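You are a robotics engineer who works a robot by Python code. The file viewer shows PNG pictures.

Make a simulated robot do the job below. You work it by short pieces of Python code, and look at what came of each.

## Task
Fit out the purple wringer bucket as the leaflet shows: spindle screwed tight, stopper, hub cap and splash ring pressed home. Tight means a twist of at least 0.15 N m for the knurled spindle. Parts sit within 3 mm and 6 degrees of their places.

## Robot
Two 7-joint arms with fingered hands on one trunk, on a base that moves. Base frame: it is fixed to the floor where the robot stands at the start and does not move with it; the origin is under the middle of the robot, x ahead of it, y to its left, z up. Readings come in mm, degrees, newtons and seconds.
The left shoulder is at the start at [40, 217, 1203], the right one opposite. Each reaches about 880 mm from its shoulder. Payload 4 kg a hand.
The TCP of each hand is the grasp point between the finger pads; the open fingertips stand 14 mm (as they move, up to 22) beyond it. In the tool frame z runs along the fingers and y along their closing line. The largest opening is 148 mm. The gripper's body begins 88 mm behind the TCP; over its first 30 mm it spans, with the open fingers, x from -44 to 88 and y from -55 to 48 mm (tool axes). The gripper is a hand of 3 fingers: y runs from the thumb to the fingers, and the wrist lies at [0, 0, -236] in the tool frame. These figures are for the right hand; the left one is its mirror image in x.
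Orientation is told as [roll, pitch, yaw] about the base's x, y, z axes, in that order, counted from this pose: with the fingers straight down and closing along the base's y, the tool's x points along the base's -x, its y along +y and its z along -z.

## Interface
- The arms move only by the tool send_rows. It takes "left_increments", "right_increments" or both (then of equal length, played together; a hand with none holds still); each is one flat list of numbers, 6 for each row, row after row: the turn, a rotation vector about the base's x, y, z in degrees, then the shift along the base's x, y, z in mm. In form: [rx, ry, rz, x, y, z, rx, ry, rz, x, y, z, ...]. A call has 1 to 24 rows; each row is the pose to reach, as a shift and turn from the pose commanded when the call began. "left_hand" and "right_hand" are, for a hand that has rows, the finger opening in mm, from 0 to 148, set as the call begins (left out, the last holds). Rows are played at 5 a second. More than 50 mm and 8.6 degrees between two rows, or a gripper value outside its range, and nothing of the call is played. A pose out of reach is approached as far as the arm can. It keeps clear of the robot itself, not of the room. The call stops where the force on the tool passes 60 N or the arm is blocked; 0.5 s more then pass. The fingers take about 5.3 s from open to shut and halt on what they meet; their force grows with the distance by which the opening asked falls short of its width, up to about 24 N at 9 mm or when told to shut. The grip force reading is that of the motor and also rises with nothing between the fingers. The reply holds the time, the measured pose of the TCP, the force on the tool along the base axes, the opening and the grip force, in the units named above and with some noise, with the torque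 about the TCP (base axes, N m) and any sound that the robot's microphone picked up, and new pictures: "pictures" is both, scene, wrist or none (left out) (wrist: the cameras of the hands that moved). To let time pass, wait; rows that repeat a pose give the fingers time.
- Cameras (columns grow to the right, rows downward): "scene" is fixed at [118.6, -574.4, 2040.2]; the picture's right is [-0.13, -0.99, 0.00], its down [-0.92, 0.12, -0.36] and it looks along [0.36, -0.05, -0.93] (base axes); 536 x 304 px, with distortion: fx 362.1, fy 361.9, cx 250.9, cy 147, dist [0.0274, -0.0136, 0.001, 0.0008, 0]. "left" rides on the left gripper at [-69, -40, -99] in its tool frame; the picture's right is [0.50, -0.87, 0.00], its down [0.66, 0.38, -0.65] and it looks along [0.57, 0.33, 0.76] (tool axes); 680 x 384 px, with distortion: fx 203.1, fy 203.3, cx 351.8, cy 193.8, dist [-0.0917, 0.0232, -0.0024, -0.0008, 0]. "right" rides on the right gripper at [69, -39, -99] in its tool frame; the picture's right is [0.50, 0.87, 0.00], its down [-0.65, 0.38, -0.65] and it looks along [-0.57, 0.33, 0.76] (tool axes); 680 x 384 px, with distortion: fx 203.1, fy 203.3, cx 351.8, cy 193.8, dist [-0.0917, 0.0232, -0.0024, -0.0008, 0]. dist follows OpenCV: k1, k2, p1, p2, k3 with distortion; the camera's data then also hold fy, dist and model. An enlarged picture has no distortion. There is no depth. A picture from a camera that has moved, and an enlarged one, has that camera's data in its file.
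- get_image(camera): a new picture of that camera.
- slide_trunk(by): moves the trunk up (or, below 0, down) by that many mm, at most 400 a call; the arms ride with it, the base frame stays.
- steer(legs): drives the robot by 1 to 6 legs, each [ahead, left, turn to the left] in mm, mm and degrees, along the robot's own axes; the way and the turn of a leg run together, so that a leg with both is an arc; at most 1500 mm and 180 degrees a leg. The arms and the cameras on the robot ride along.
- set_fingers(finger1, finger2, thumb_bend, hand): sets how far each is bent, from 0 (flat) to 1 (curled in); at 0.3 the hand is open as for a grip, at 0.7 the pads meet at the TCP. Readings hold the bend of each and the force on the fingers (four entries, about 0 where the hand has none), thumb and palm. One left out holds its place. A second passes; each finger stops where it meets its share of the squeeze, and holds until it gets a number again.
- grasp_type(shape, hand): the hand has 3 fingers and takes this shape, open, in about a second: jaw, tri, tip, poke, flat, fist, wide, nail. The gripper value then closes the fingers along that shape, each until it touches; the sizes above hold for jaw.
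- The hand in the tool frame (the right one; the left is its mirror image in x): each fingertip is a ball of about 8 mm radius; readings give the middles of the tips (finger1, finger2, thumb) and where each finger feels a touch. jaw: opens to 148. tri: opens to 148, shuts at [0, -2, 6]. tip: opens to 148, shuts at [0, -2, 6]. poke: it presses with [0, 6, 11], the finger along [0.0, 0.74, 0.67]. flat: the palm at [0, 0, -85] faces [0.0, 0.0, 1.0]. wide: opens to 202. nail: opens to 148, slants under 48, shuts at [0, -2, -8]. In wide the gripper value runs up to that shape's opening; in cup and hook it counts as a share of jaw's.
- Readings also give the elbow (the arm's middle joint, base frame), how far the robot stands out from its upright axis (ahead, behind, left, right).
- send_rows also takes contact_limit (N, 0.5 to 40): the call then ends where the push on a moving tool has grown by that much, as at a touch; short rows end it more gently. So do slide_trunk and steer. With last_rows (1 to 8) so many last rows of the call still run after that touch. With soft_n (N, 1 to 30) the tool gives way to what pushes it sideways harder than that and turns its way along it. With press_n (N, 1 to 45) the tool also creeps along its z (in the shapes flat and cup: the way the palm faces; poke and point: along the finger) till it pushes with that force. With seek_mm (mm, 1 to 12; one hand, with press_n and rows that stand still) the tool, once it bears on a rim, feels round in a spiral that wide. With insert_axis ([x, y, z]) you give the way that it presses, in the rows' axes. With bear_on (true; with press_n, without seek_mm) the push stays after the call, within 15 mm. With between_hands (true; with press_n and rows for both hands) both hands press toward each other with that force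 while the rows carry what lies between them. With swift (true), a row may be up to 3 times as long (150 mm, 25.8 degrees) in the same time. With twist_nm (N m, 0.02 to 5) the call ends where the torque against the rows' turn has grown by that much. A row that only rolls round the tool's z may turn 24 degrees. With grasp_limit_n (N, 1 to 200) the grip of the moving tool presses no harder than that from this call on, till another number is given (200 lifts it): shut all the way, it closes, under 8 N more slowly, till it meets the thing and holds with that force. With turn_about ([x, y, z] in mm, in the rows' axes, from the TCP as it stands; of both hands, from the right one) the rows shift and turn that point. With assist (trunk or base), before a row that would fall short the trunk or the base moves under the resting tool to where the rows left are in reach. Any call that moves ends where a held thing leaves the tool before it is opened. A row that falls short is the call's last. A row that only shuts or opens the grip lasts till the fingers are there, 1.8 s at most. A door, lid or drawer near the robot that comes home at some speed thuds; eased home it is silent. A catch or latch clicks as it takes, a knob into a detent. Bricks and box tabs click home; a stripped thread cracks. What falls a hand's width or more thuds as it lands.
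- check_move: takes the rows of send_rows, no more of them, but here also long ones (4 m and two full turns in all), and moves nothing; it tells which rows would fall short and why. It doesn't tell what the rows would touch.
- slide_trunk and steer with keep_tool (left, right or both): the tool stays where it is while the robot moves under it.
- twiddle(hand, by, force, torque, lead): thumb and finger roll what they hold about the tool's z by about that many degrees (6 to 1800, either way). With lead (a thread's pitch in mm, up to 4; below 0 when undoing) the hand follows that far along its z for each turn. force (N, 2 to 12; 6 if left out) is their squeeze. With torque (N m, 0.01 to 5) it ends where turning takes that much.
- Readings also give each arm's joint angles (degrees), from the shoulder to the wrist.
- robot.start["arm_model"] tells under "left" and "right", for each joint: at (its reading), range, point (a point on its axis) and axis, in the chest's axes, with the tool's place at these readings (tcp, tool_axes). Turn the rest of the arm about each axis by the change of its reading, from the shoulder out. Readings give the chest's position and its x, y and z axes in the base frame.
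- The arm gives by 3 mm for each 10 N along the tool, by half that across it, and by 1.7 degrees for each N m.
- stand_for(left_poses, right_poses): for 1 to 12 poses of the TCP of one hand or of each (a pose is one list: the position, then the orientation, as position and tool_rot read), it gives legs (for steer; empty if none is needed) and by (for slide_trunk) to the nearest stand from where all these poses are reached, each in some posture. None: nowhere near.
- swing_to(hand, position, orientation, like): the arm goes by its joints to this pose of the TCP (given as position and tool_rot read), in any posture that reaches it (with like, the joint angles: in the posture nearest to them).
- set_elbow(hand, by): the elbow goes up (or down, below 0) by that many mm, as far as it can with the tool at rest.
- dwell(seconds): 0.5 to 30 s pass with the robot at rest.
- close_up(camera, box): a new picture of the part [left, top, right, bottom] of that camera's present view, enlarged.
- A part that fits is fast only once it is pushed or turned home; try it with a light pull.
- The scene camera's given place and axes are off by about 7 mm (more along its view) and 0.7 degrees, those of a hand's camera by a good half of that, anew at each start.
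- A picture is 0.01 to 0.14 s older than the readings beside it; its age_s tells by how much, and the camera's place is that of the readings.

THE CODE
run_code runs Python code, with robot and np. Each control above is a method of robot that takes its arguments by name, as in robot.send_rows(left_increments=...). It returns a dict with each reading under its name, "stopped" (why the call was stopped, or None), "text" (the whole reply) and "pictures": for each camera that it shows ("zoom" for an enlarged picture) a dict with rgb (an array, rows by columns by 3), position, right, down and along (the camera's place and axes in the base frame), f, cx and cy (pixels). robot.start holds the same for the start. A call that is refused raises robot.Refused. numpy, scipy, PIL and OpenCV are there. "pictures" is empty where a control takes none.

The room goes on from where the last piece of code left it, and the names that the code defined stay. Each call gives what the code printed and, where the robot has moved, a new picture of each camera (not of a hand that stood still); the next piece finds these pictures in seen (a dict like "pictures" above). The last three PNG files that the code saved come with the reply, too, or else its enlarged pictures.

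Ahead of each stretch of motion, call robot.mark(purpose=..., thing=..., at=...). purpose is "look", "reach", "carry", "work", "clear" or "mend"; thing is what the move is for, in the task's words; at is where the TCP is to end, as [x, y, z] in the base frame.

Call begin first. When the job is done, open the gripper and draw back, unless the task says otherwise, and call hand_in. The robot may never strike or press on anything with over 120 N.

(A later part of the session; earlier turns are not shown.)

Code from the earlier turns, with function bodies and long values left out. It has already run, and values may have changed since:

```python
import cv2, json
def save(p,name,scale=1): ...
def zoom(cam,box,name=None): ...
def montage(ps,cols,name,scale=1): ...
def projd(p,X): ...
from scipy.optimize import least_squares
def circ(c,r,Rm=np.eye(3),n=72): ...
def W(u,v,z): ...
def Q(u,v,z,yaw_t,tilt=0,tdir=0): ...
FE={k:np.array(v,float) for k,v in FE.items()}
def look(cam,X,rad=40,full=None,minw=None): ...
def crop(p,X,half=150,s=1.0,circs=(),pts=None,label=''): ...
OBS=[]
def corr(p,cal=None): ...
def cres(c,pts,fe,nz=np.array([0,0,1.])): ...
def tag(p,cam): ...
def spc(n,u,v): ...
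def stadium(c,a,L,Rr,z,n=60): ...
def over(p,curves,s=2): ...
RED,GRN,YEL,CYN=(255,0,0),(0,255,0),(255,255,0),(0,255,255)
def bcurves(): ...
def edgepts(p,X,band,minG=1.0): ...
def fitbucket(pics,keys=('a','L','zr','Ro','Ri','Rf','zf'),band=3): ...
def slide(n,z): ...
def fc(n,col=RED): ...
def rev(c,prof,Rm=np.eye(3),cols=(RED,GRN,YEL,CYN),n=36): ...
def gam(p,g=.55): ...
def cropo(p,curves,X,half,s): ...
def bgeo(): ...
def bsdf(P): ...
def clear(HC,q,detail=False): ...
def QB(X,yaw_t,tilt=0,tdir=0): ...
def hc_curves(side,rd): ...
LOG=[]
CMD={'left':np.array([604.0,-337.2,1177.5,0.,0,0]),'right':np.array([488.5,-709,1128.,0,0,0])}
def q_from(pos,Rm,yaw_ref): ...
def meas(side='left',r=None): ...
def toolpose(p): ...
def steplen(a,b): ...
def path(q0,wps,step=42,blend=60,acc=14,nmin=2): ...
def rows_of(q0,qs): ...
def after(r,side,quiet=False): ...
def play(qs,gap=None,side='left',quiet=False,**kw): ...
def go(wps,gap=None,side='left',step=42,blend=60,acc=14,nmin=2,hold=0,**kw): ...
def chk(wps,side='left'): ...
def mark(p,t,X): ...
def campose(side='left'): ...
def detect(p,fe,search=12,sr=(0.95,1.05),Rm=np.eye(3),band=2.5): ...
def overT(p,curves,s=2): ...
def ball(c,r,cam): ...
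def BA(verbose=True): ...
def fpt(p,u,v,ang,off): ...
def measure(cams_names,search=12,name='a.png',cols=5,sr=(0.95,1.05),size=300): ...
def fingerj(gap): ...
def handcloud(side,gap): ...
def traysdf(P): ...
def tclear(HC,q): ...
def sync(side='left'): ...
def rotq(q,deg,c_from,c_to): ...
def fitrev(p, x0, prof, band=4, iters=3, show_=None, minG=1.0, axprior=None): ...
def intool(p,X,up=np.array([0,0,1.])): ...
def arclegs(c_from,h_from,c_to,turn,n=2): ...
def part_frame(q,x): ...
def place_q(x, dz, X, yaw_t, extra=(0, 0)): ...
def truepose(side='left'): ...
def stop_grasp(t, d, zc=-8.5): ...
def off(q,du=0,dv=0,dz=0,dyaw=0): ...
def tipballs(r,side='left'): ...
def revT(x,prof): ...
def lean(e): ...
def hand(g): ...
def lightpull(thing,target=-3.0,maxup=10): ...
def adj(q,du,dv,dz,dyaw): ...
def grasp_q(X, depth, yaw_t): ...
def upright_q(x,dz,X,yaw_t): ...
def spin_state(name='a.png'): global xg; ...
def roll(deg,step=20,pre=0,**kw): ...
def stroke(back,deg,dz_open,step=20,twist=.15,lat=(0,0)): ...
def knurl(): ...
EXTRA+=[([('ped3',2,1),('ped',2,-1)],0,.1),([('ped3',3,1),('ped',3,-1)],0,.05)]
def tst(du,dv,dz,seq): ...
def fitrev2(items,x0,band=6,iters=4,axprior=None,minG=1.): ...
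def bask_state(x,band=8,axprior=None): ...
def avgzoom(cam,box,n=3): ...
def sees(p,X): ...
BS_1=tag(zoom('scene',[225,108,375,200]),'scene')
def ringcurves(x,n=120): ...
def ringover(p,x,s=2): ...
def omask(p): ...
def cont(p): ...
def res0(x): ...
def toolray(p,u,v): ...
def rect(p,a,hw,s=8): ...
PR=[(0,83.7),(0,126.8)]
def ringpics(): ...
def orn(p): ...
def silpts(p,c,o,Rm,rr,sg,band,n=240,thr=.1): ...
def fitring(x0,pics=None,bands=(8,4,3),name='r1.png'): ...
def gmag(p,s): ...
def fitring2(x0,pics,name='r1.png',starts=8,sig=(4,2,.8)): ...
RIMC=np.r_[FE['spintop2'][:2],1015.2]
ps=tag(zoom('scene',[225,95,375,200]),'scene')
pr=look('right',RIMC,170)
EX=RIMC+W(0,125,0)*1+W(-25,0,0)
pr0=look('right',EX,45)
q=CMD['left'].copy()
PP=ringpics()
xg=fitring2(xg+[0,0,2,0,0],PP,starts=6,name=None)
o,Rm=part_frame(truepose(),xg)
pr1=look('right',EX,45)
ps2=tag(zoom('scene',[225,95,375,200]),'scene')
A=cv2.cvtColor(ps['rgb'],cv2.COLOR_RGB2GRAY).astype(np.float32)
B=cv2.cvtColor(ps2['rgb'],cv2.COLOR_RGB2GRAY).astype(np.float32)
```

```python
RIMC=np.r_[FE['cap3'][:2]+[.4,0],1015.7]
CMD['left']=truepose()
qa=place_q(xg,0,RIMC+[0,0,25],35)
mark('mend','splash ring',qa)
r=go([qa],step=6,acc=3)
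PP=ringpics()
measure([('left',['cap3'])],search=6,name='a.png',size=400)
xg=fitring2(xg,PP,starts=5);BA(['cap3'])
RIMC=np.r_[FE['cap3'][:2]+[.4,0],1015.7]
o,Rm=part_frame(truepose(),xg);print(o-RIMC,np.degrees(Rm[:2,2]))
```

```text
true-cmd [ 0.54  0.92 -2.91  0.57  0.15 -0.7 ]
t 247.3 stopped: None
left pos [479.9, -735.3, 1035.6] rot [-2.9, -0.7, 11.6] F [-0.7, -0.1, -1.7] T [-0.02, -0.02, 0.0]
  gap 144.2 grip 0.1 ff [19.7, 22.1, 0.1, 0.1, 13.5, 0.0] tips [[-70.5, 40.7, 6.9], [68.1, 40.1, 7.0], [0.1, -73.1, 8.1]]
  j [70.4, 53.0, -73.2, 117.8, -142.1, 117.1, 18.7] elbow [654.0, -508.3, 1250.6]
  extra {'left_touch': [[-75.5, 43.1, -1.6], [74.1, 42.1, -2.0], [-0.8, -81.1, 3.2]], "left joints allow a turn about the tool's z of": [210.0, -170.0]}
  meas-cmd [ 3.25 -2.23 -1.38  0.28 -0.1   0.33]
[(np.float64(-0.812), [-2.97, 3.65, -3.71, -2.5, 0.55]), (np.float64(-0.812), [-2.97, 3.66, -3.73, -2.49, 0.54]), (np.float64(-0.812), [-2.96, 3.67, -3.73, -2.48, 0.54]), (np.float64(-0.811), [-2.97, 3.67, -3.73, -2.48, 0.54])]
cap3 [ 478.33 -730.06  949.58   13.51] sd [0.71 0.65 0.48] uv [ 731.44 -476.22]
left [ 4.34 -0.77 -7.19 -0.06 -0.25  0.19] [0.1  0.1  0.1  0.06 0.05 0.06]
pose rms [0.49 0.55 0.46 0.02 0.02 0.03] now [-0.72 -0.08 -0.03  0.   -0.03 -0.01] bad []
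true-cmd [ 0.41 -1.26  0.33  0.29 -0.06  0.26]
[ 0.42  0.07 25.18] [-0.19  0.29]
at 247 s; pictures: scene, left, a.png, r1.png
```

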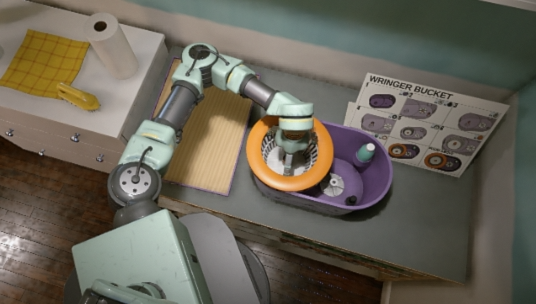

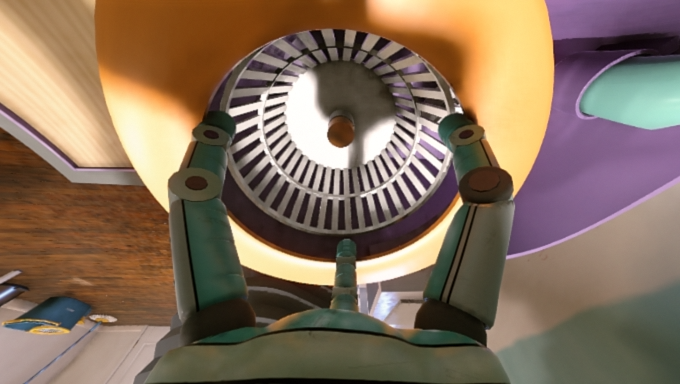

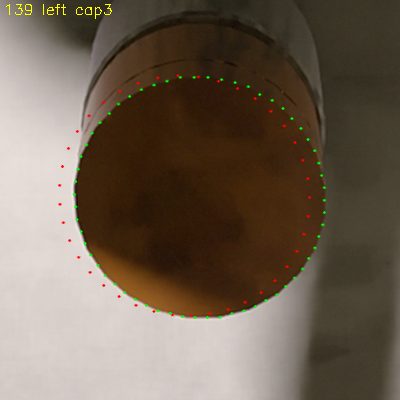

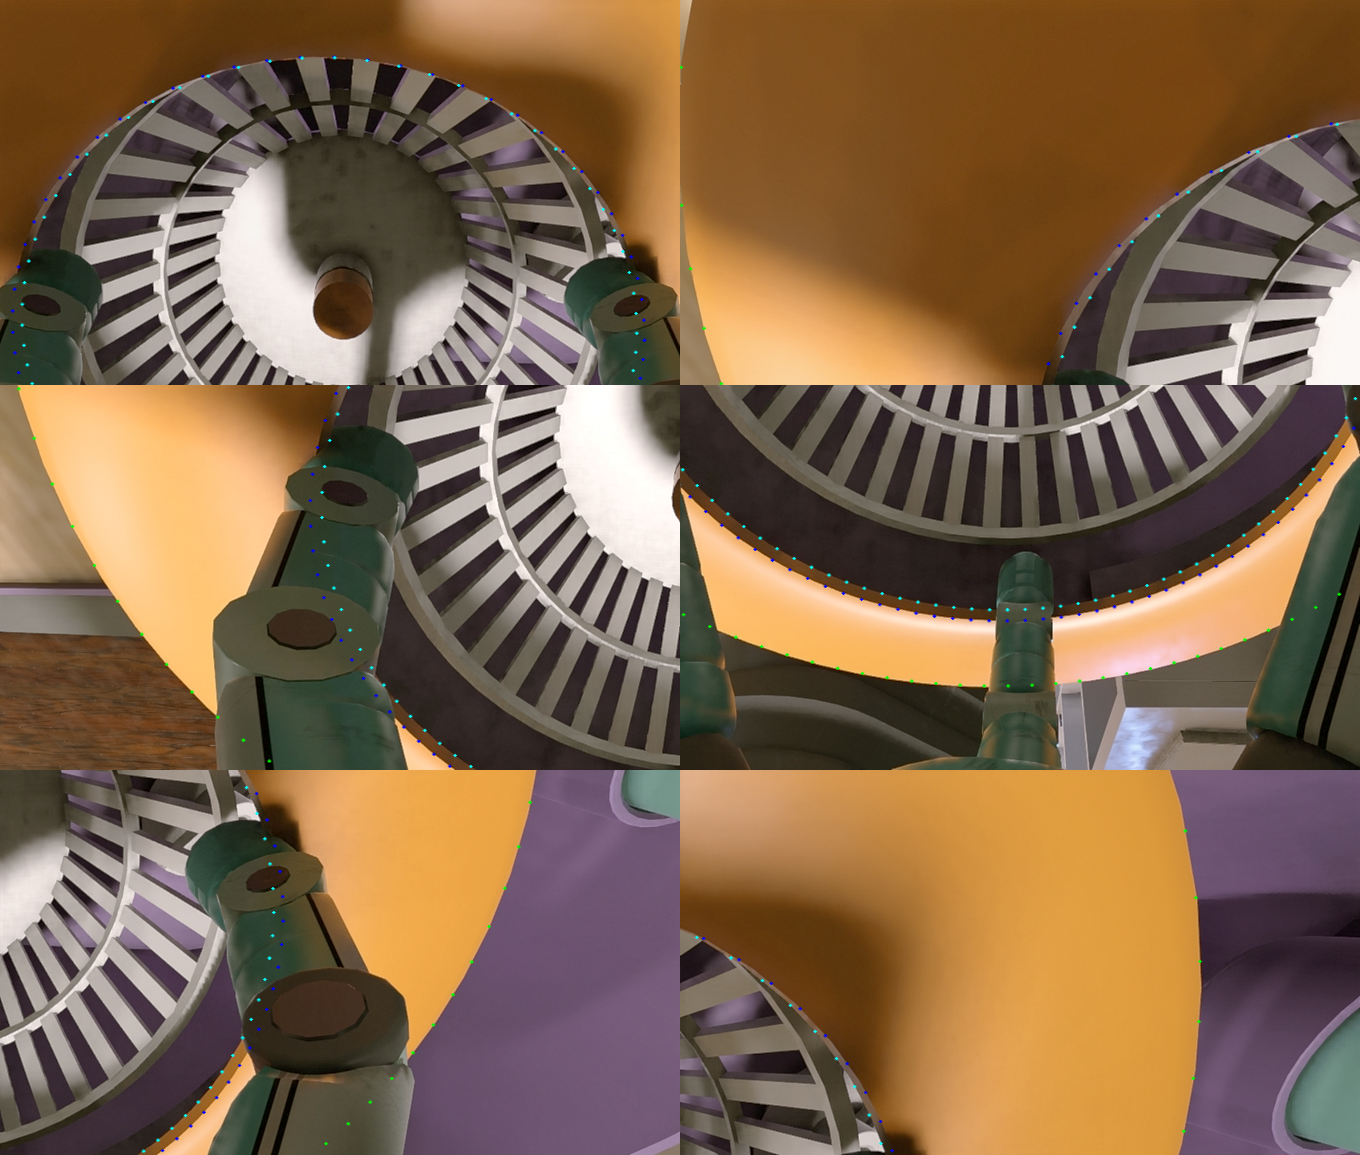

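```python
CMD['left']=truepose()
qs_=lambda h:place_q(xg,0,RIMC+[0,0,h],35)
QS={h:qs_(h) for h in (19,4,-2)}
mark('work','splash ring',QS[4])
r=go([QS[19],QS[-2]],step=4,acc=3,blend=3,hold=3,contact_limit=18)
pr2=look('right',EX,45);montage([gam(pr0,.7),gam(pr2,.7)],1,'r2.png',2)
```

```text
true-cmd [ 0.41 -1.26  0.33  0.29 -0.06  0.26]
t 250.2 stopped: None
left pos [479.1, -735.1, 1012.6] rot [-3.2, -0.5, 11.7] F [1.4, 2.7, 6.8] T [-0.36, -0.3, 0.29]
  gap 140.0 grip 0.0 ff [17.8, 14.7, 0.0, 0.0, 16.9, 0.0] tips [[-73.0, 36.7, 5.8], [66.4, 37.3, 4.2], [0.0, -73.9, 8.5]]
  j [67.2, 52.9, -73.4, 116.9, -143.6, 113.9, 19.7] elbow [652.0, -504.1, 1232.3]
  extra {'left_mean force': [2.43, 3.09, 7.0], 'left_touch': [[-77.1, 39.6, -3.4], [73.9, 40.6, -9.7], [-0.9, -82.0, 3.6]], 'right_mean force': [-0.02, 0.03, 0.21], "left joints allow a turn about the tool's z of": [210.0, -170.0], 'heard': 'snap'}
  meas-cmd [ 2.49 -0.74  2.48  0.39 -0.11  0.69]
at 251 s; pictures: scene, left, r2.png
```

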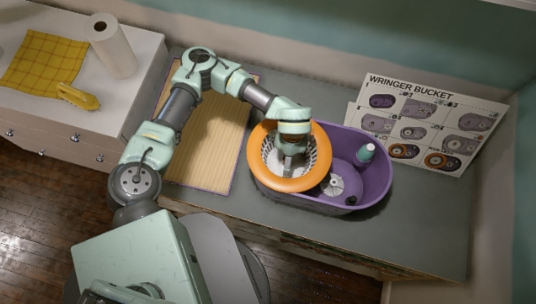

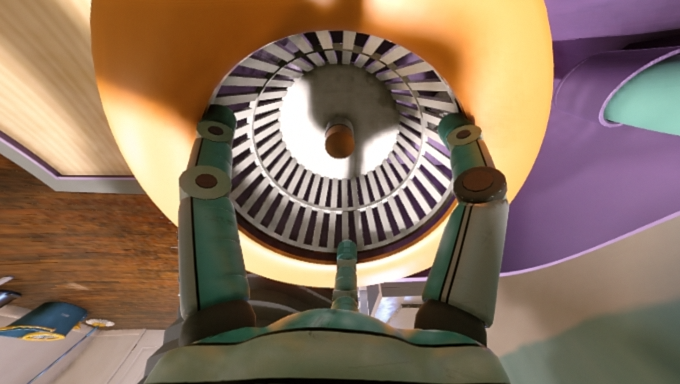

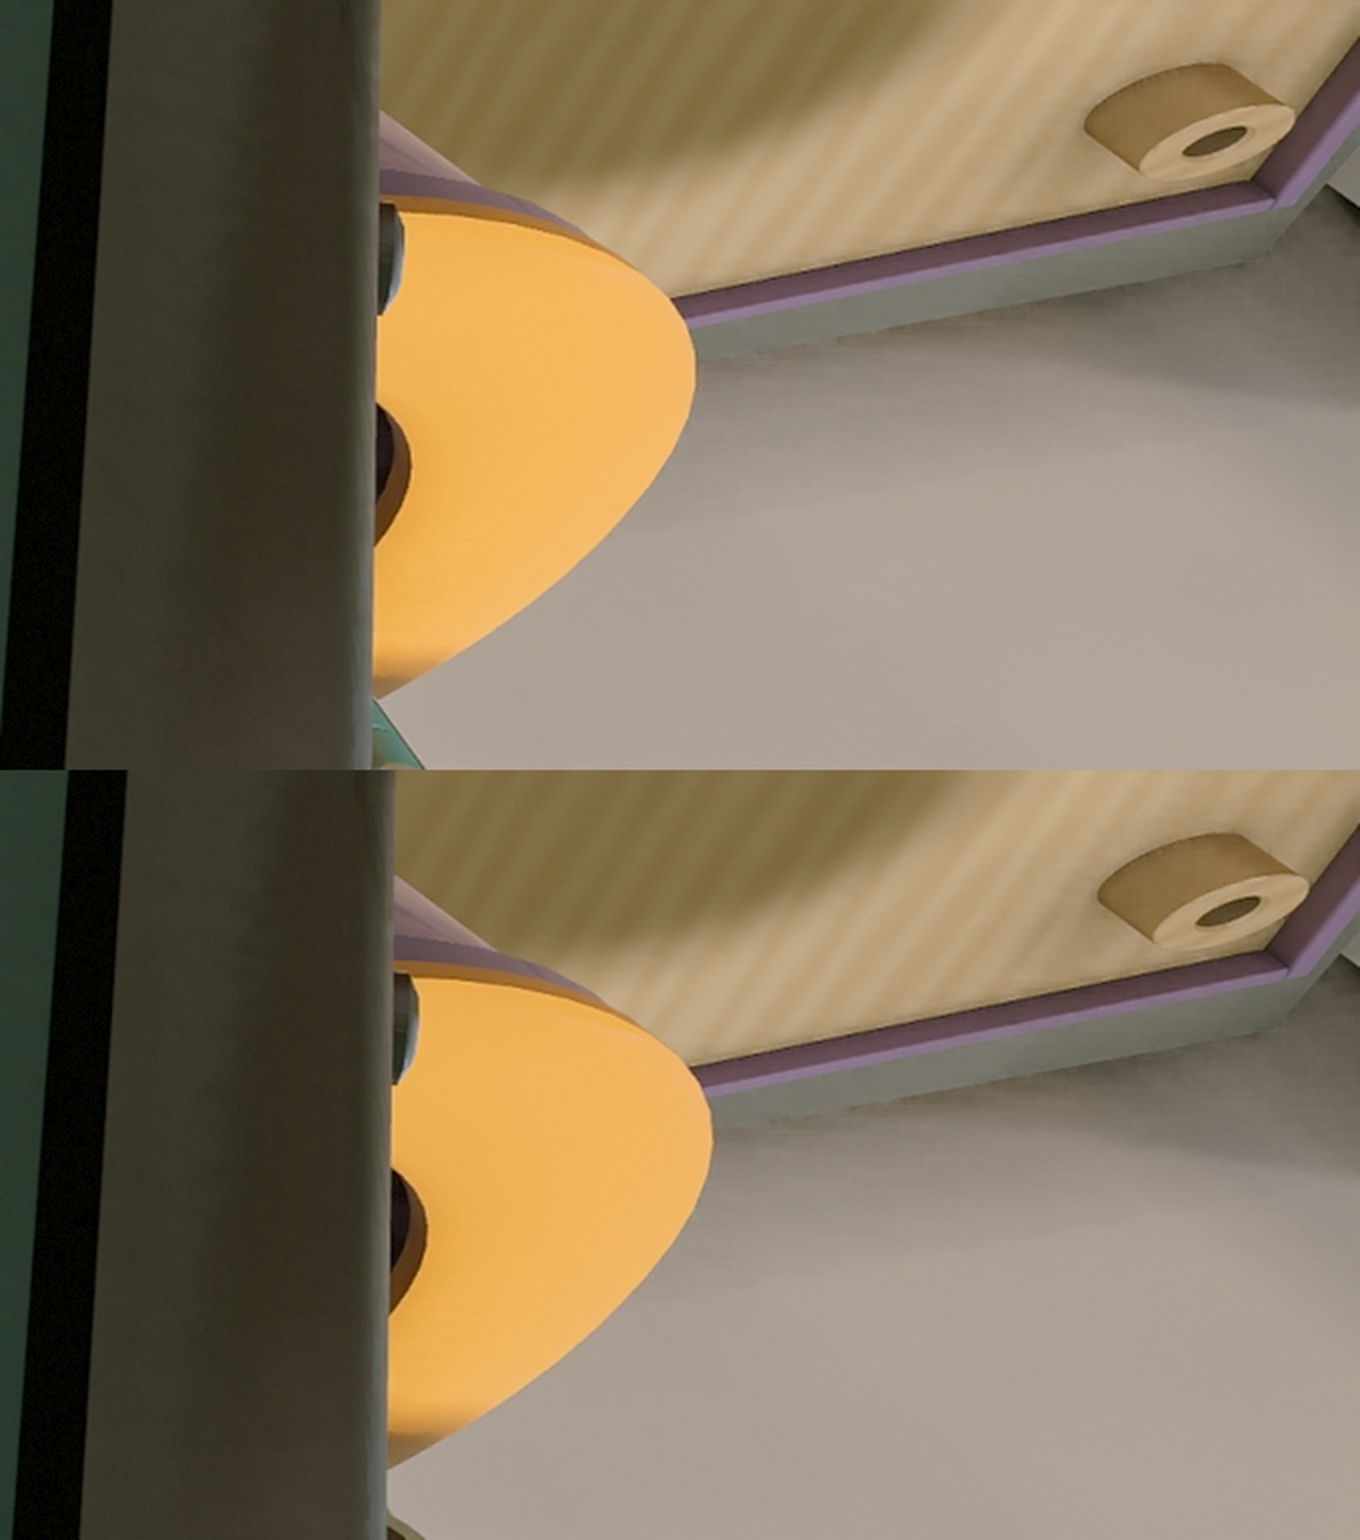

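```python
q=CMD['left'].copy();F0=7.0
mark('work','splash ring',q+np.array([0,0,5,0,0,0]))
up=lambda d:q+np.array([0,0,d,0,0,0])
r=play([up(d) for d in (2,3.6,4.6,4.6,4.6,4.6)]);F1=r['left_mean force'][2];d=4.6
if not r.get('heard') and F1>-3.0:
    k=max((F0-F1)/4.6,1.5);dd=min((F1+3.6)/k,2.2);print('k',k,'dd',dd)
    r=play([up(d+x) for x in (dd/2,dd,dd,dd,dd)]);d+=dd
pr3=look('right',EX,45);montage([gam(pr2,.7),gam(pr3,.7)],2,'r2.png',1)
```

```text
t 252.6 stopped: None
left pos [479.0, -735.1, 1013.1] rot [-2.9, -0.7, 11.4] F [1.5, 0.9, -2.1] T [-0.13, -0.12, 0.22]
  gap 137.8 grip 0.1 ff [15.8, 12.4, 0.1, 0.0, 18.2, 0.0] tips [[-69.7, 40.3, 6.0], [66.4, 37.3, 4.2], [0.0, -73.9, 8.5]]
  j [67.5, 52.8, -73.6, 117.0, -143.5, 114.2, 19.6] elbow [648.5, -506.7, 1237.2]
  extra {'left_mean force': [1.83, 1.48, -2.11], 'left_touch': [[-76.7, 42.9, -3.2], [73.8, 40.4, -8.6], [-1.2, -81.6, 3.2]], 'right_mean force': [0.06, -0.21, -0.07], "left joints allow a turn about the tool's z of": [210.0, -170.0]}
  meas-cmd [ 2.39 -0.74 -1.62  0.08 -0.23  0.36]
k 1.9804347826086957 dd 0.7523600439077938
t 254.5 stopped: None
left pos [476.7, -734.4, 1015.0] rot [-2.8, -0.6, 11.2] F [-0.8, 1.2, -3.3] T [-0.15, -0.14, -0.02]
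  gap 137.9 grip 0.1 ff [16.7, 13.2, 0.1, 0.0, 20.5, 0.1] tips [[-69.7, 40.3, 6.0], [64.6, 37.3, 3.7], [-0.3, -74.7, 6.6]]
  j [67.5, 52.9, -73.6, 117.1, -143.2, 114.1, 19.2] elbow [650.4, -503.6, 1235.6]
  extra {'left_mean force': [0.52, 0.43, -2.41], 'left_touch': [[-75.5, 42.9, -1.5], [73.6, 41.3, -8.2], [-0.5, -82.8, 2.5]], 'right_mean force': [-0.04, -0.14, 0.16], "left joints allow a turn about the tool's z of": [210.0, -170.0]}
  meas-cmd [ 0.09 -0.04 -0.47 -0.11 -0.11  0.29]
at 255 s; pictures: scene, r2.png
```

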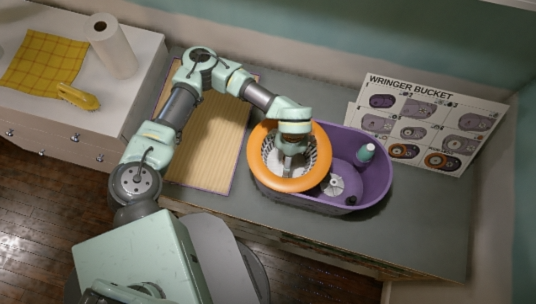

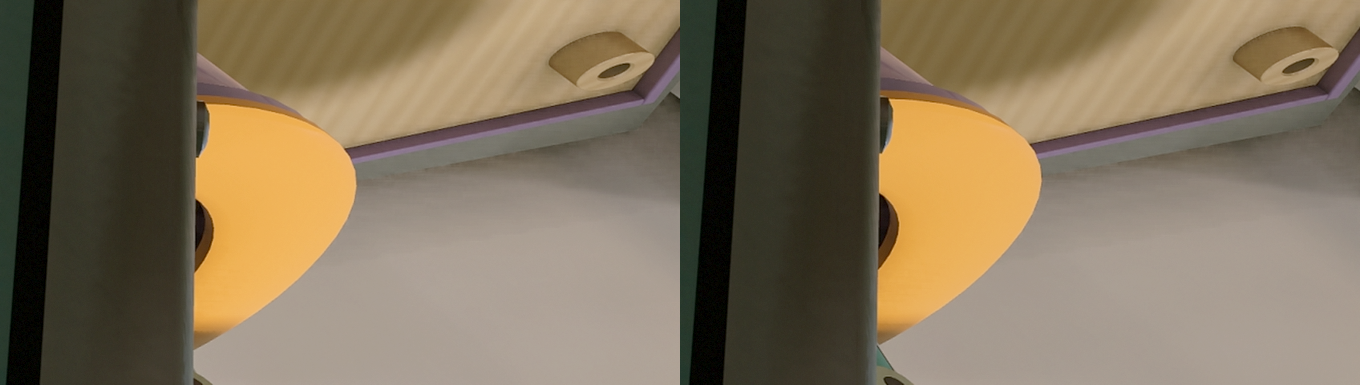

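```python
r=play([up(d+x) for x in (.6,1.1,1.1,1.1,1.1)]);d+=1.1
pr3=look('right',EX,45);montage([gam(pr2,.7),gam(pr3,.7)],2,'r2.png',1)
```

```text
t 256.6 stopped: None
left pos [477.2, -734.5, 1015.3] rot [-2.7, -0.3, 11.3] F [-2.6, 1.8, -4.3] T [-0.07, -0.23, 0.01]
  gap 144.3 grip 0.1 ff [18.4, 14.0, 0.0, 0.0, 20.6, 0.1] tips [[-70.0, 40.9, 7.2], [65.8, 39.3, 6.1], [0.2, -75.7, 8.3]]
  j [67.6, 52.9, -73.4, 117.0, -142.8, 114.1, 19.1] elbow [650.4, -503.6, 1235.6]
  extra {'left_mean force': [-0.54, 0.79, -4.16], 'left_touch': [[-76.1, 42.1, -1.4], [73.4, 40.9, -3.0], [-0.8, -82.2, 3.6]], 'right_mean force': [-0.12, -0.15, 0.06], "left joints allow a turn about the tool's z of": [210.0, -170.0]}
  meas-cmd [ 0.59 -0.14 -1.27 -0.01  0.2   0.24]
at 257 s; pictures: scene, r2.png
```

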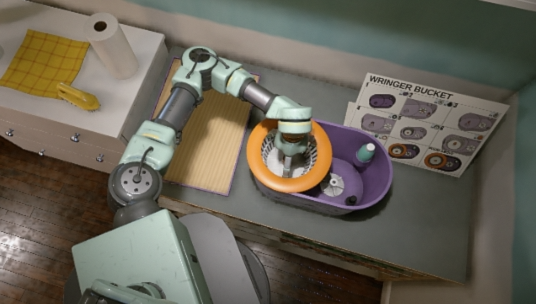

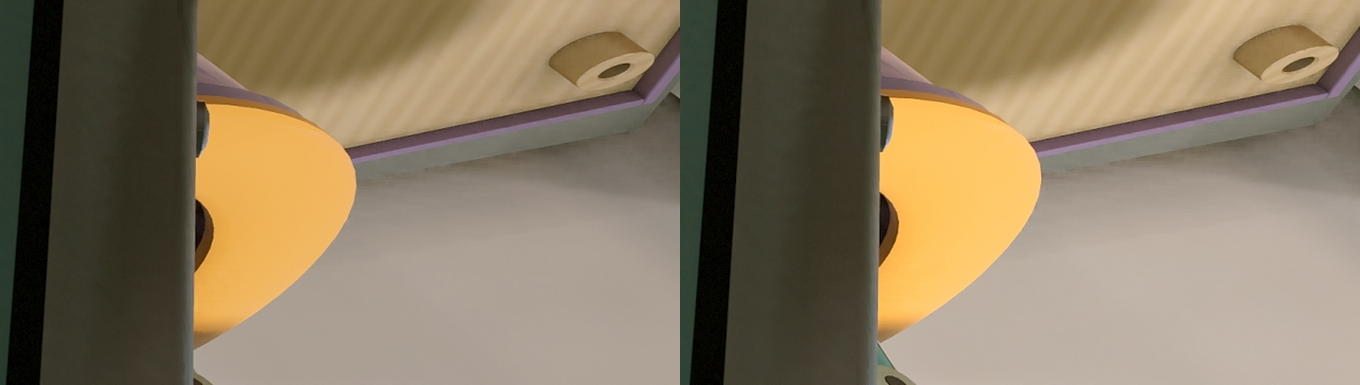

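```python
q1=up(d-2.5)
qup=np.r_[RIMC[:2],1075,q1[3],0,0]
mark('clear','splash ring',qup)
r=play([q1]*5,gap=112)
tips=np.array(r['left_fingertips']);print(np.hypot(tips[:,0],tips[:,1]))
if max(r['left_finger forces'])<.6 and r['left_finger_gap']<120 and not r.get('heard'):
    r=go([np.r_[(q1[:2]+RIMC[:2])/2,q1[2]+25,q1[3],q1[4:]/2],qup],step=20,acc=6,blend=10)
    sync()
    pr3=look('right',EX,45);montage([gam(pr2,.7),gam(pr3,.7)],2,'r2.png',1)
```

```text
t 259.1 stopped: None
left pos [478.6, -735.1, 1012.5] rot [-2.4, -0.4, 11.3] F [-0.3, 0.0, -0.2] T [0.01, -0.01, -0.01]
  gap 110.4 grip 0.0 ff [0.1, 0.1, 0.0, 0.0, 0.0, 0.0] tips [[-55.6, 32.3, 6.2], [55.7, 32.3, 5.1], [-0.6, -63.8, 5.6]]
  j [67.5, 52.8, -73.6, 116.6, -142.9, 114.0, 18.9] elbow [653.4, -505.0, 1237.8]
  extra {'left_mean force': [0.12, -0.17, -0.04], 'right_mean force': [-0.33, 0.15, -0.18], "left joints allow a turn about the tool's z of": [210.0, -170.0]}
  meas-cmd [ 1.99 -0.74 -1.57 -0.01  0.16 -0.07]
[64.3  64.39 63.8 ]
t 260.8 stopped: None
left pos [479.1, -730.1, 1074.0] rot [0.1, 0.0, 11.0] F [0.4, 0.5, -1.0] T [0.0, 0.02, -0.02]
  gap 110.4 grip 0.0 ff [0.0, 0.0, 0.1, 0.0, 0.1, 0.0] tips [[-55.6, 32.3, 6.2], [55.7, 32.3, 5.1], [-0.6, -63.8, 5.6]]
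  j [76.1, 53.4, -73.1, 116.4, -137.0, 122.1, 14.6] elbow [656.8, -511.5, 1275.0]
  extra {"left joints allow a turn about the tool's z of": [200.0, -180.0]}
  meas-cmd [ 0.37 -0.04 -1.   -0.3   0.02 -0.1 ]
cam-cmd [-0.32  0.89 -0.54 -0.14  0.17 -0.08]
at 261 s; pictures: scene, left, r2.png
```

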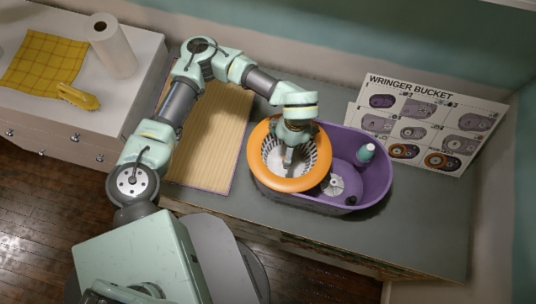

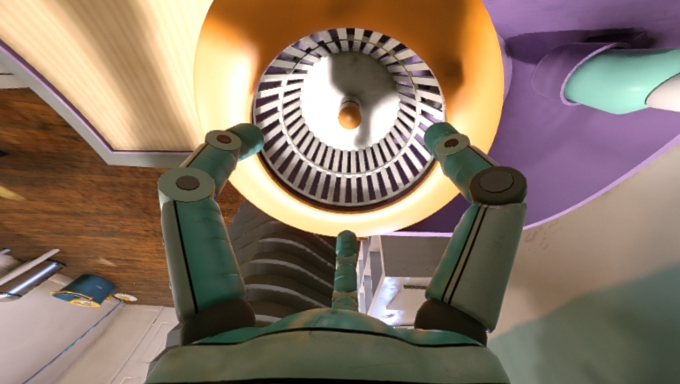

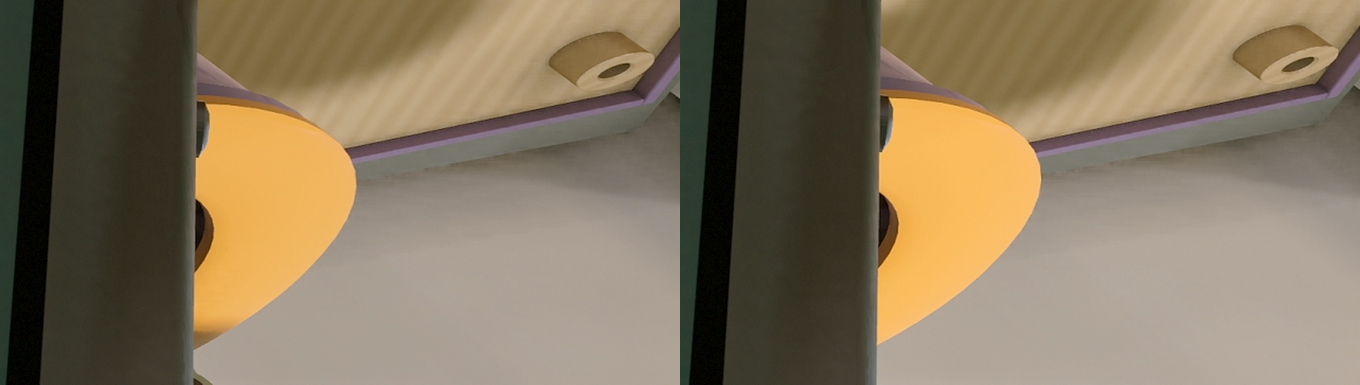

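```python
PF=[tag(zoom('left',b),'left') for b in ([230,10,470,146],[170,0,370,113],[330,0,530,113],[215,120,485,260])]
x0=intool(PF[0],RIMC+[0,0,4]);xf=fitring2(x0,PF,starts=4,name=None)
measure([('left',['cap3'])],search=6,name='a.png',size=400);BA(['cap3'])
o,Rm=part_frame(truepose(),xf);print('ring - cap axis',o[:2]-FE['cap3'][:2],'top z',o[2],'tilt',np.degrees(Rm[:2,2]))
qe=Q(850,-210,1120,47)
t=chk([Q(810,-380,1115,41),qe]);print(t)
if t.startswith('every'):
    mark('clear','wringer bucket',qe)
    r=go([Q(810,-380,1115,41),qe],gap=148,step=36,acc=10,blend=90)
    pe=tag(zoom('scene',[235,100,405,225]),'scene');save(gam(pe,.8),'r1.png',2.5)
    pe2=tag(zoom('scene',[310,160,385,215]),'scene');save(gam(pe2,.6),'r2.png',2)
```

```text
[(np.float64(-0.786), [-0.06, -1.17, 55.16, 0.16, -0.05]), (np.float64(-0.786), [-0.06, -1.17, 55.16, 0.16, -0.05]), (np.float64(-0.786), [-0.07, -1.17, 55.15, 0.16, -0.03]), (np.float64(-0.589), [3.58, -0.89, 54.73, 0.34, -2.38])]
cap3 [ 478.21 -730.1   949.58   13.5 ] sd [0.61 0.54 0.48] uv [ 731.34 -476.31]
left [ 4.34 -0.77 -7.19 -0.06 -0.25  0.19] [0.1  0.1  0.1  0.06 0.05 0.06]
pose rms [0.49 0.54 0.45 0.02 0.02 0.03] now [-0.15 -0.14 -0.1   0.01 -0.01 -0.  ] bad []
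true-cmd [-0.12  0.56  0.21  0.08  0.07  0.01]
ring - cap axis [ 0.55 -0.02] top z 1019.2794385039134 tilt [0.08 0.06]
every row is in reach
t 263.7 stopped: None
left pos [695.8, -534.5, 1119.2] rot [-0.1, 0.3, 23.0] F [-0.4, 0.4, 0.9] T [-0.01, -0.01, -0.04]
  gap 147.9 grip 0.1 ff [0.1, 0.0, 0.0, 0.0, 0.0, 0.1] tips [[-71.0, 40.6, 6.3], [71.4, 41.1, 6.5], [0.2, -82.3, 5.3]]
  j [76.3, 96.1, -71.0, 113.8, -124.8, 115.4, -13.2] elbow [675.0, -254.2, 1334.0]
  extra {"left joints allow a turn about the tool's z of": [160.0, -180.0]}
  meas-cmd [ 1.9  -0.56 -0.8  -0.3   0.24  0.21]
at 264 s; pictures: scene, left, a.png, r1.png, r2.png
```

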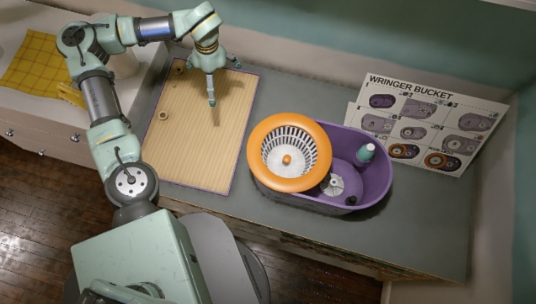

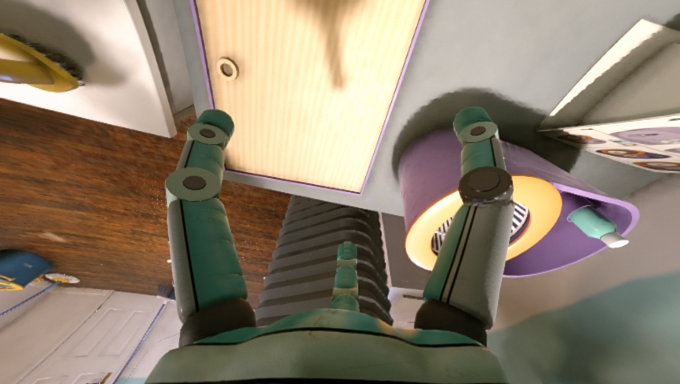

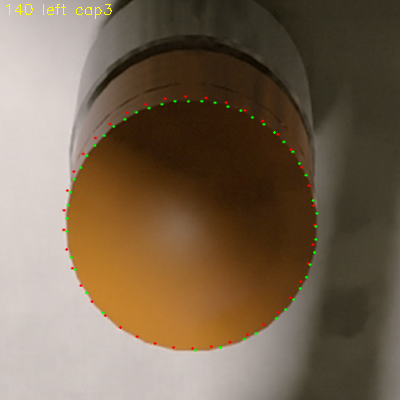

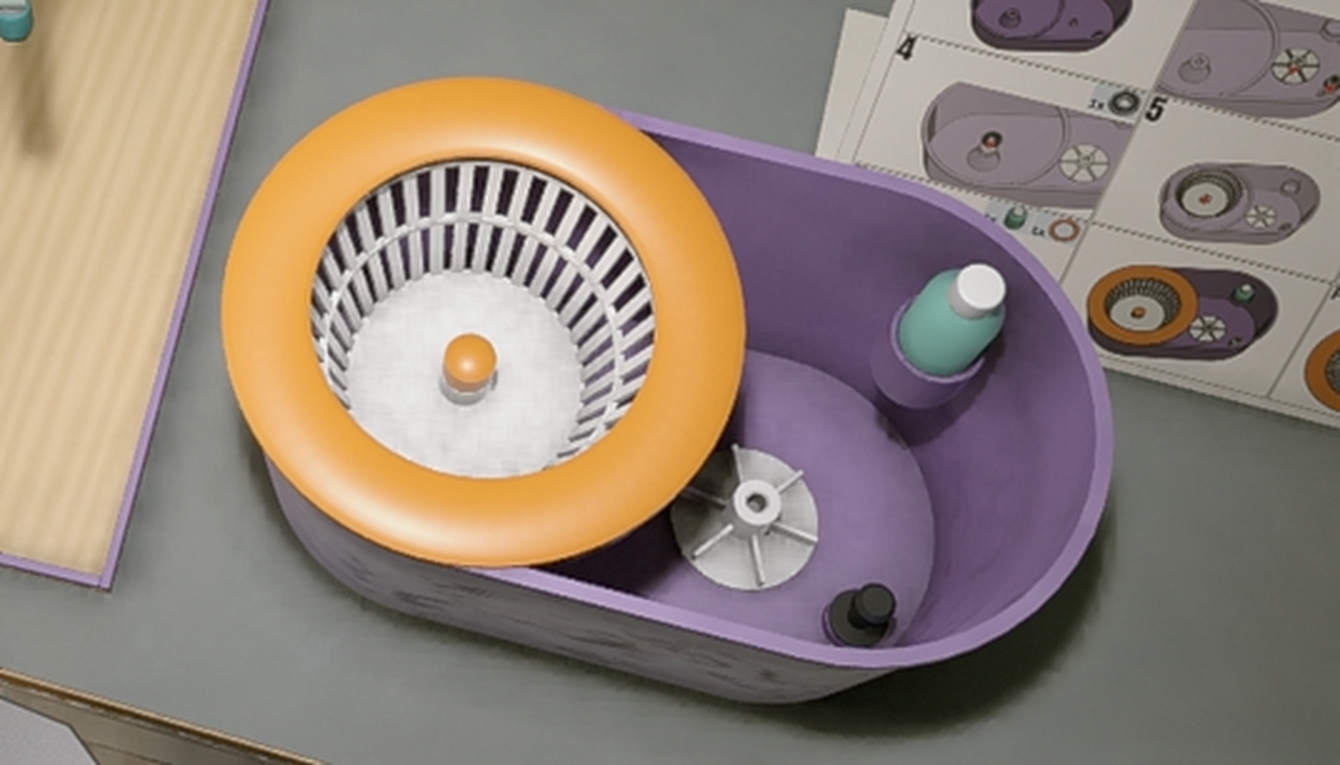

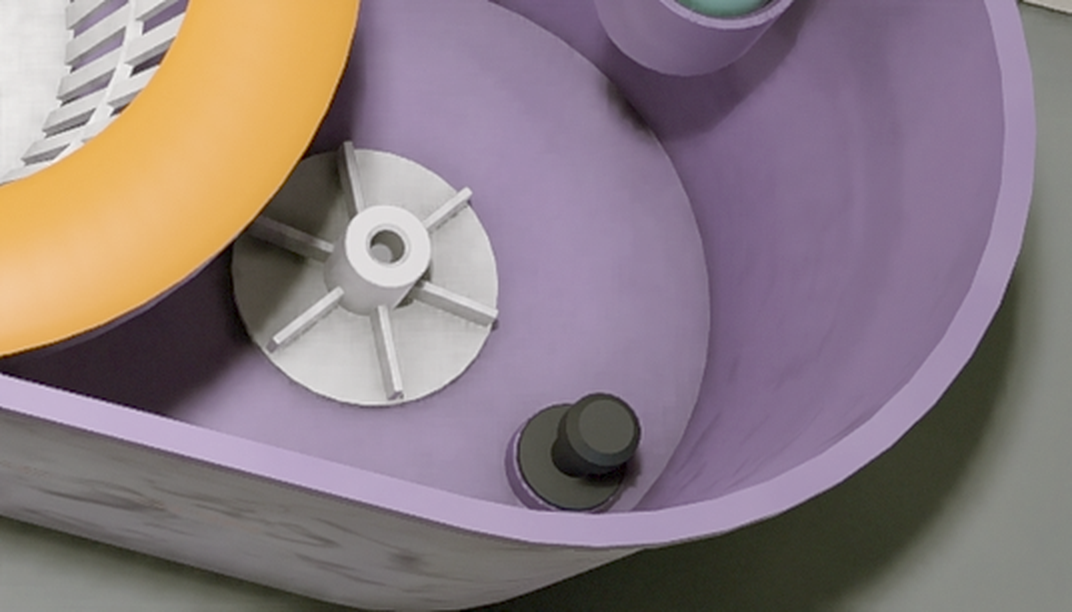

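```python
ims=[]
for i,n in ((131,'cap2'),(137,'cap2'),(139,'cap3'),(140,'cap3')):
    p=OBS[i]['p'];pts=OBS[i]['pts'];half=np.ptp(pts,axis=0).max()*.9
    ims.append(cv2.resize(crop(gam(p,.55),FE[n][:3]-[0,0,8],half,340/2/half),(340,340)))
montage(ims,4,'r1.png')
now=robot.get_image(camera='scene')['pictures']['scene']
montage([robot.start['pictures']['scene'],now],1,'r2.png',2)
pl=look('left',RIMC+W(0,110,0),70);save(gam(pl,.7),'r3.png',2)
print([(round(l[2]['clock'],1),l[2].get('heard')) for l in LOG if l[2].get('heard')])
```

```text
[(57.2, 'snap'), (196.2, 'snap'), (241.1, 'snap'), (246.2, 'pop'), (250.2, 'snap')]
at 264 s; pictures: r1.png, r2.png, r3.png
```

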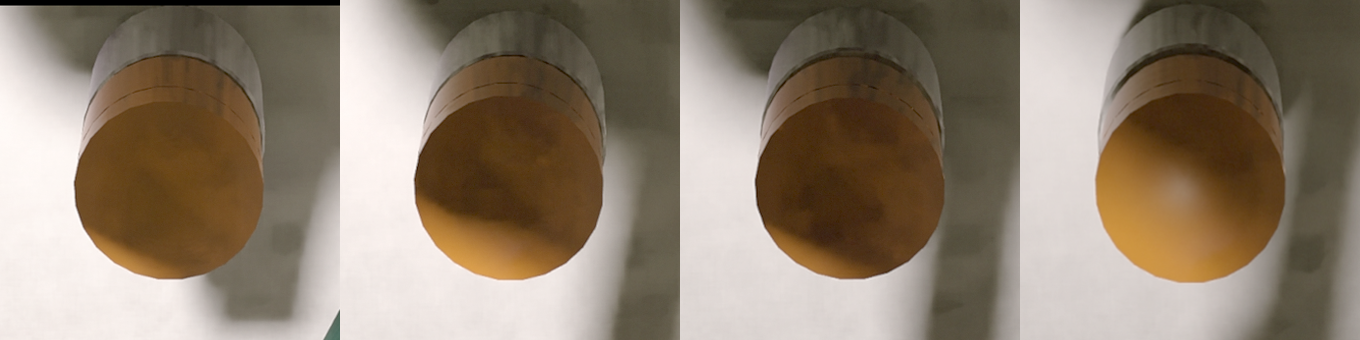

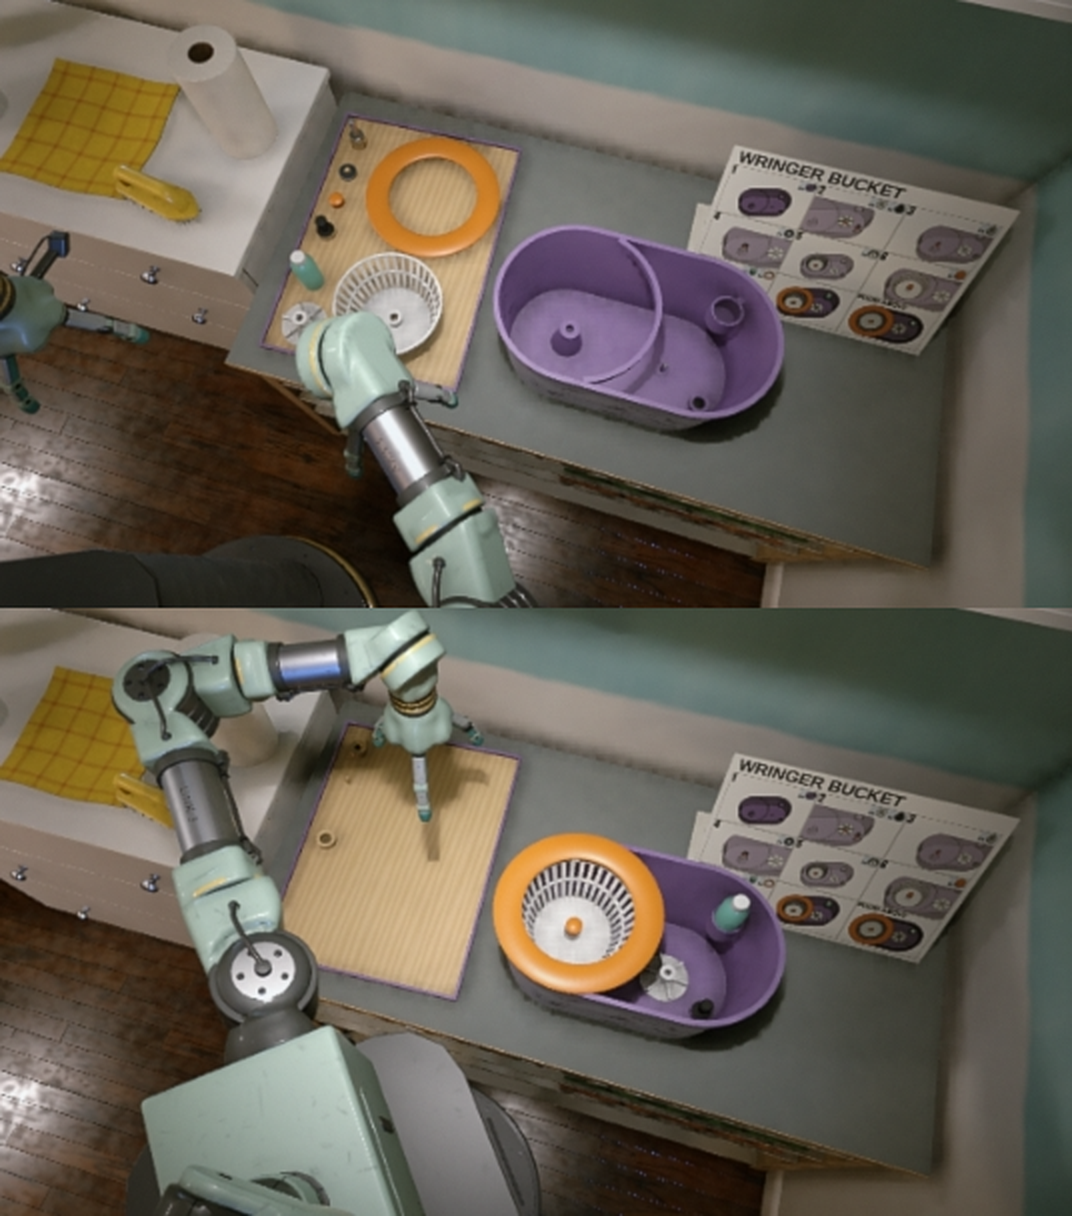

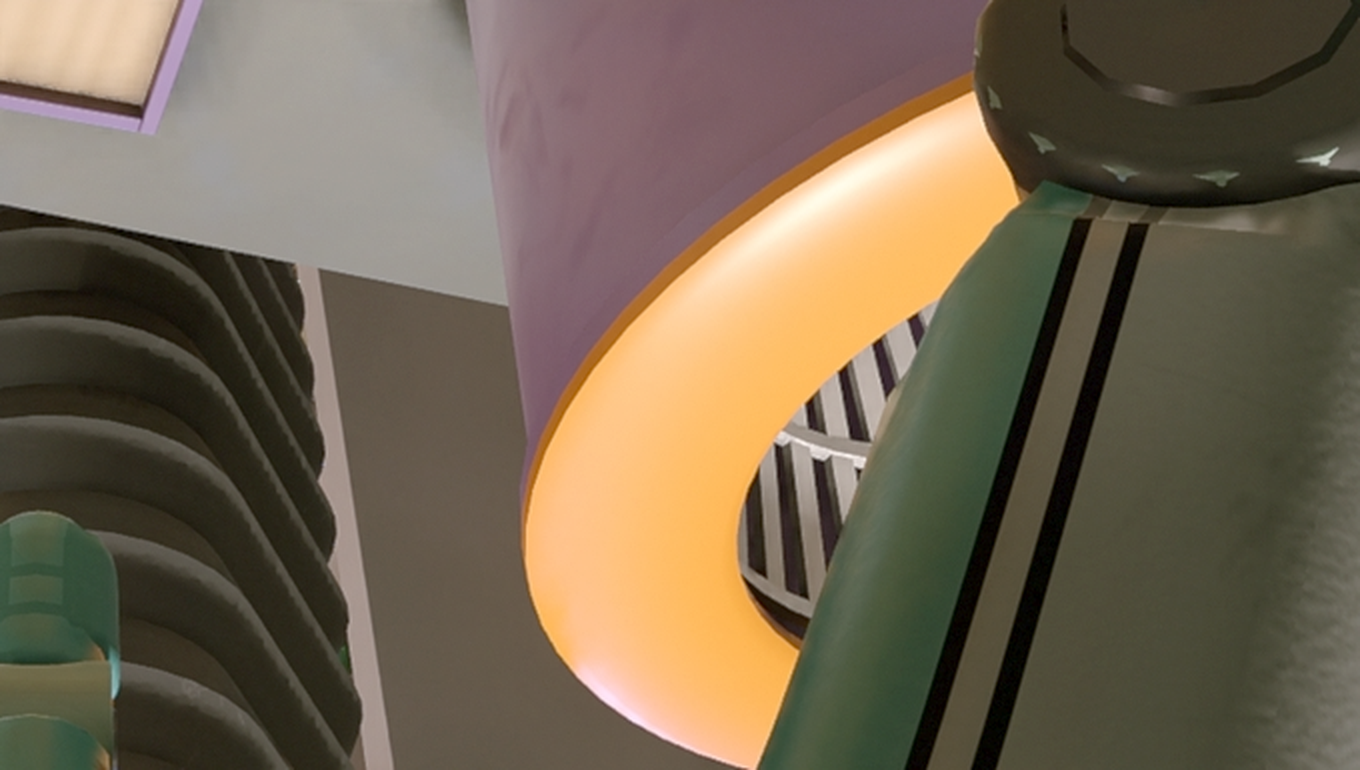

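```python
sc=tag(robot.get_image(camera='scene')['pictures']['scene'],'scene')
u,v=projd(corr(sc),np.atleast_2d(FE['cap3'][:3]-[0,0,15]))[0]
pz=avgzoom('scene',[float(u-20),float(v-11.3),float(u+20),float(v+11.3)],6);pz=tag(pz,'scene')
cc=FE['cap3'][:3]
im=over(gam(pz,.8),rev(cc,[(0,13.45),(-16.4,13.45)],cols=(RED,GRN),n=24)+rev(np.r_[cc[:2],931.9],[(0,13.8),(-21,13.8)],cols=((0,0,255),CYN),n=24),2)
save(np.vstack([cv2.resize(gam(pz,.8)['rgb'],None,fx=2,fy=2,interpolation=cv2.INTER_CUBIC),im]),'r1.png')
for i in (131,137,138,139,140):
    o_=OBS[i];c=corr(o_['p']);s=least_squares(lambda x:cres(c,o_['pts'],np.r_[x,13.5]),FE[o_['n']][:3],loss='cauchy',f_scale=.15);print(i,s.x.round(2))
# cap top against the bucket's axis, in the scene camera: before the ring and now
def fitxy(p,fe,band,n=120):
    x=np.array(fe[:2],float);c=corr(p)
    for b in (band,band*.6,band*.6):
        e=edgepts(p,circ(np.r_[x,fe[2]],fe[3],np.eye(3),n),b,1.0);x=least_squares(lambda y:cres(c,e,np.r_[y,fe[2:]]),x,loss='cauchy',f_scale=.3).x
    return x
print('before: rim',fitxy(BS_1,np.r_[FE['spintop2'][:2],1015.2,118.1],3),'basket',fitxy(BS_1,np.r_[FE['spintop2'][:2],1004,90.8],3),'cap',fitxy(BS_1,np.r_[FE['cap2'][:3],13.5],2.5))
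print('now: ring',fitxy(pe,np.r_[o[:2],1017.3,126.8],3),fitxy(pe,np.r_[o[:2],1017.3,83.4],3),'cap',fitxy(pe,np.r_[cc,13.5],2.5),fitxy(pz,np.r_[cc,13.5],8))
a=crop(gam(BS_1,.8),FE['cap2'][:3]-[0,0,15],30,9);pn=tag(zoom('scene',[225,108,375,200]),'scene');b=crop(gam(pn,.8),cc-[0,0,15],30,9);save(np.hstack([a,b]),'r2.png')
```

```text
131 [ 480.49 -731.18  949.85]
137 [ 480.54 -731.23  949.95]
138 [ 478.09 -730.03  949.29]
139 [ 478.42 -730.2   950.16]
140 [ 477.91 -729.99  948.75]
before: rim [ 480.85 -731.13] basket [ 480.25 -731.53] cap [ 481.04 -731.24]
now: ring [ 480.73 -731.59] [ 479.97 -729.92] cap [ 480.38 -730.47] [ 479.88 -731.03]
at 264 s; pictures: r1.png, r2.png
```

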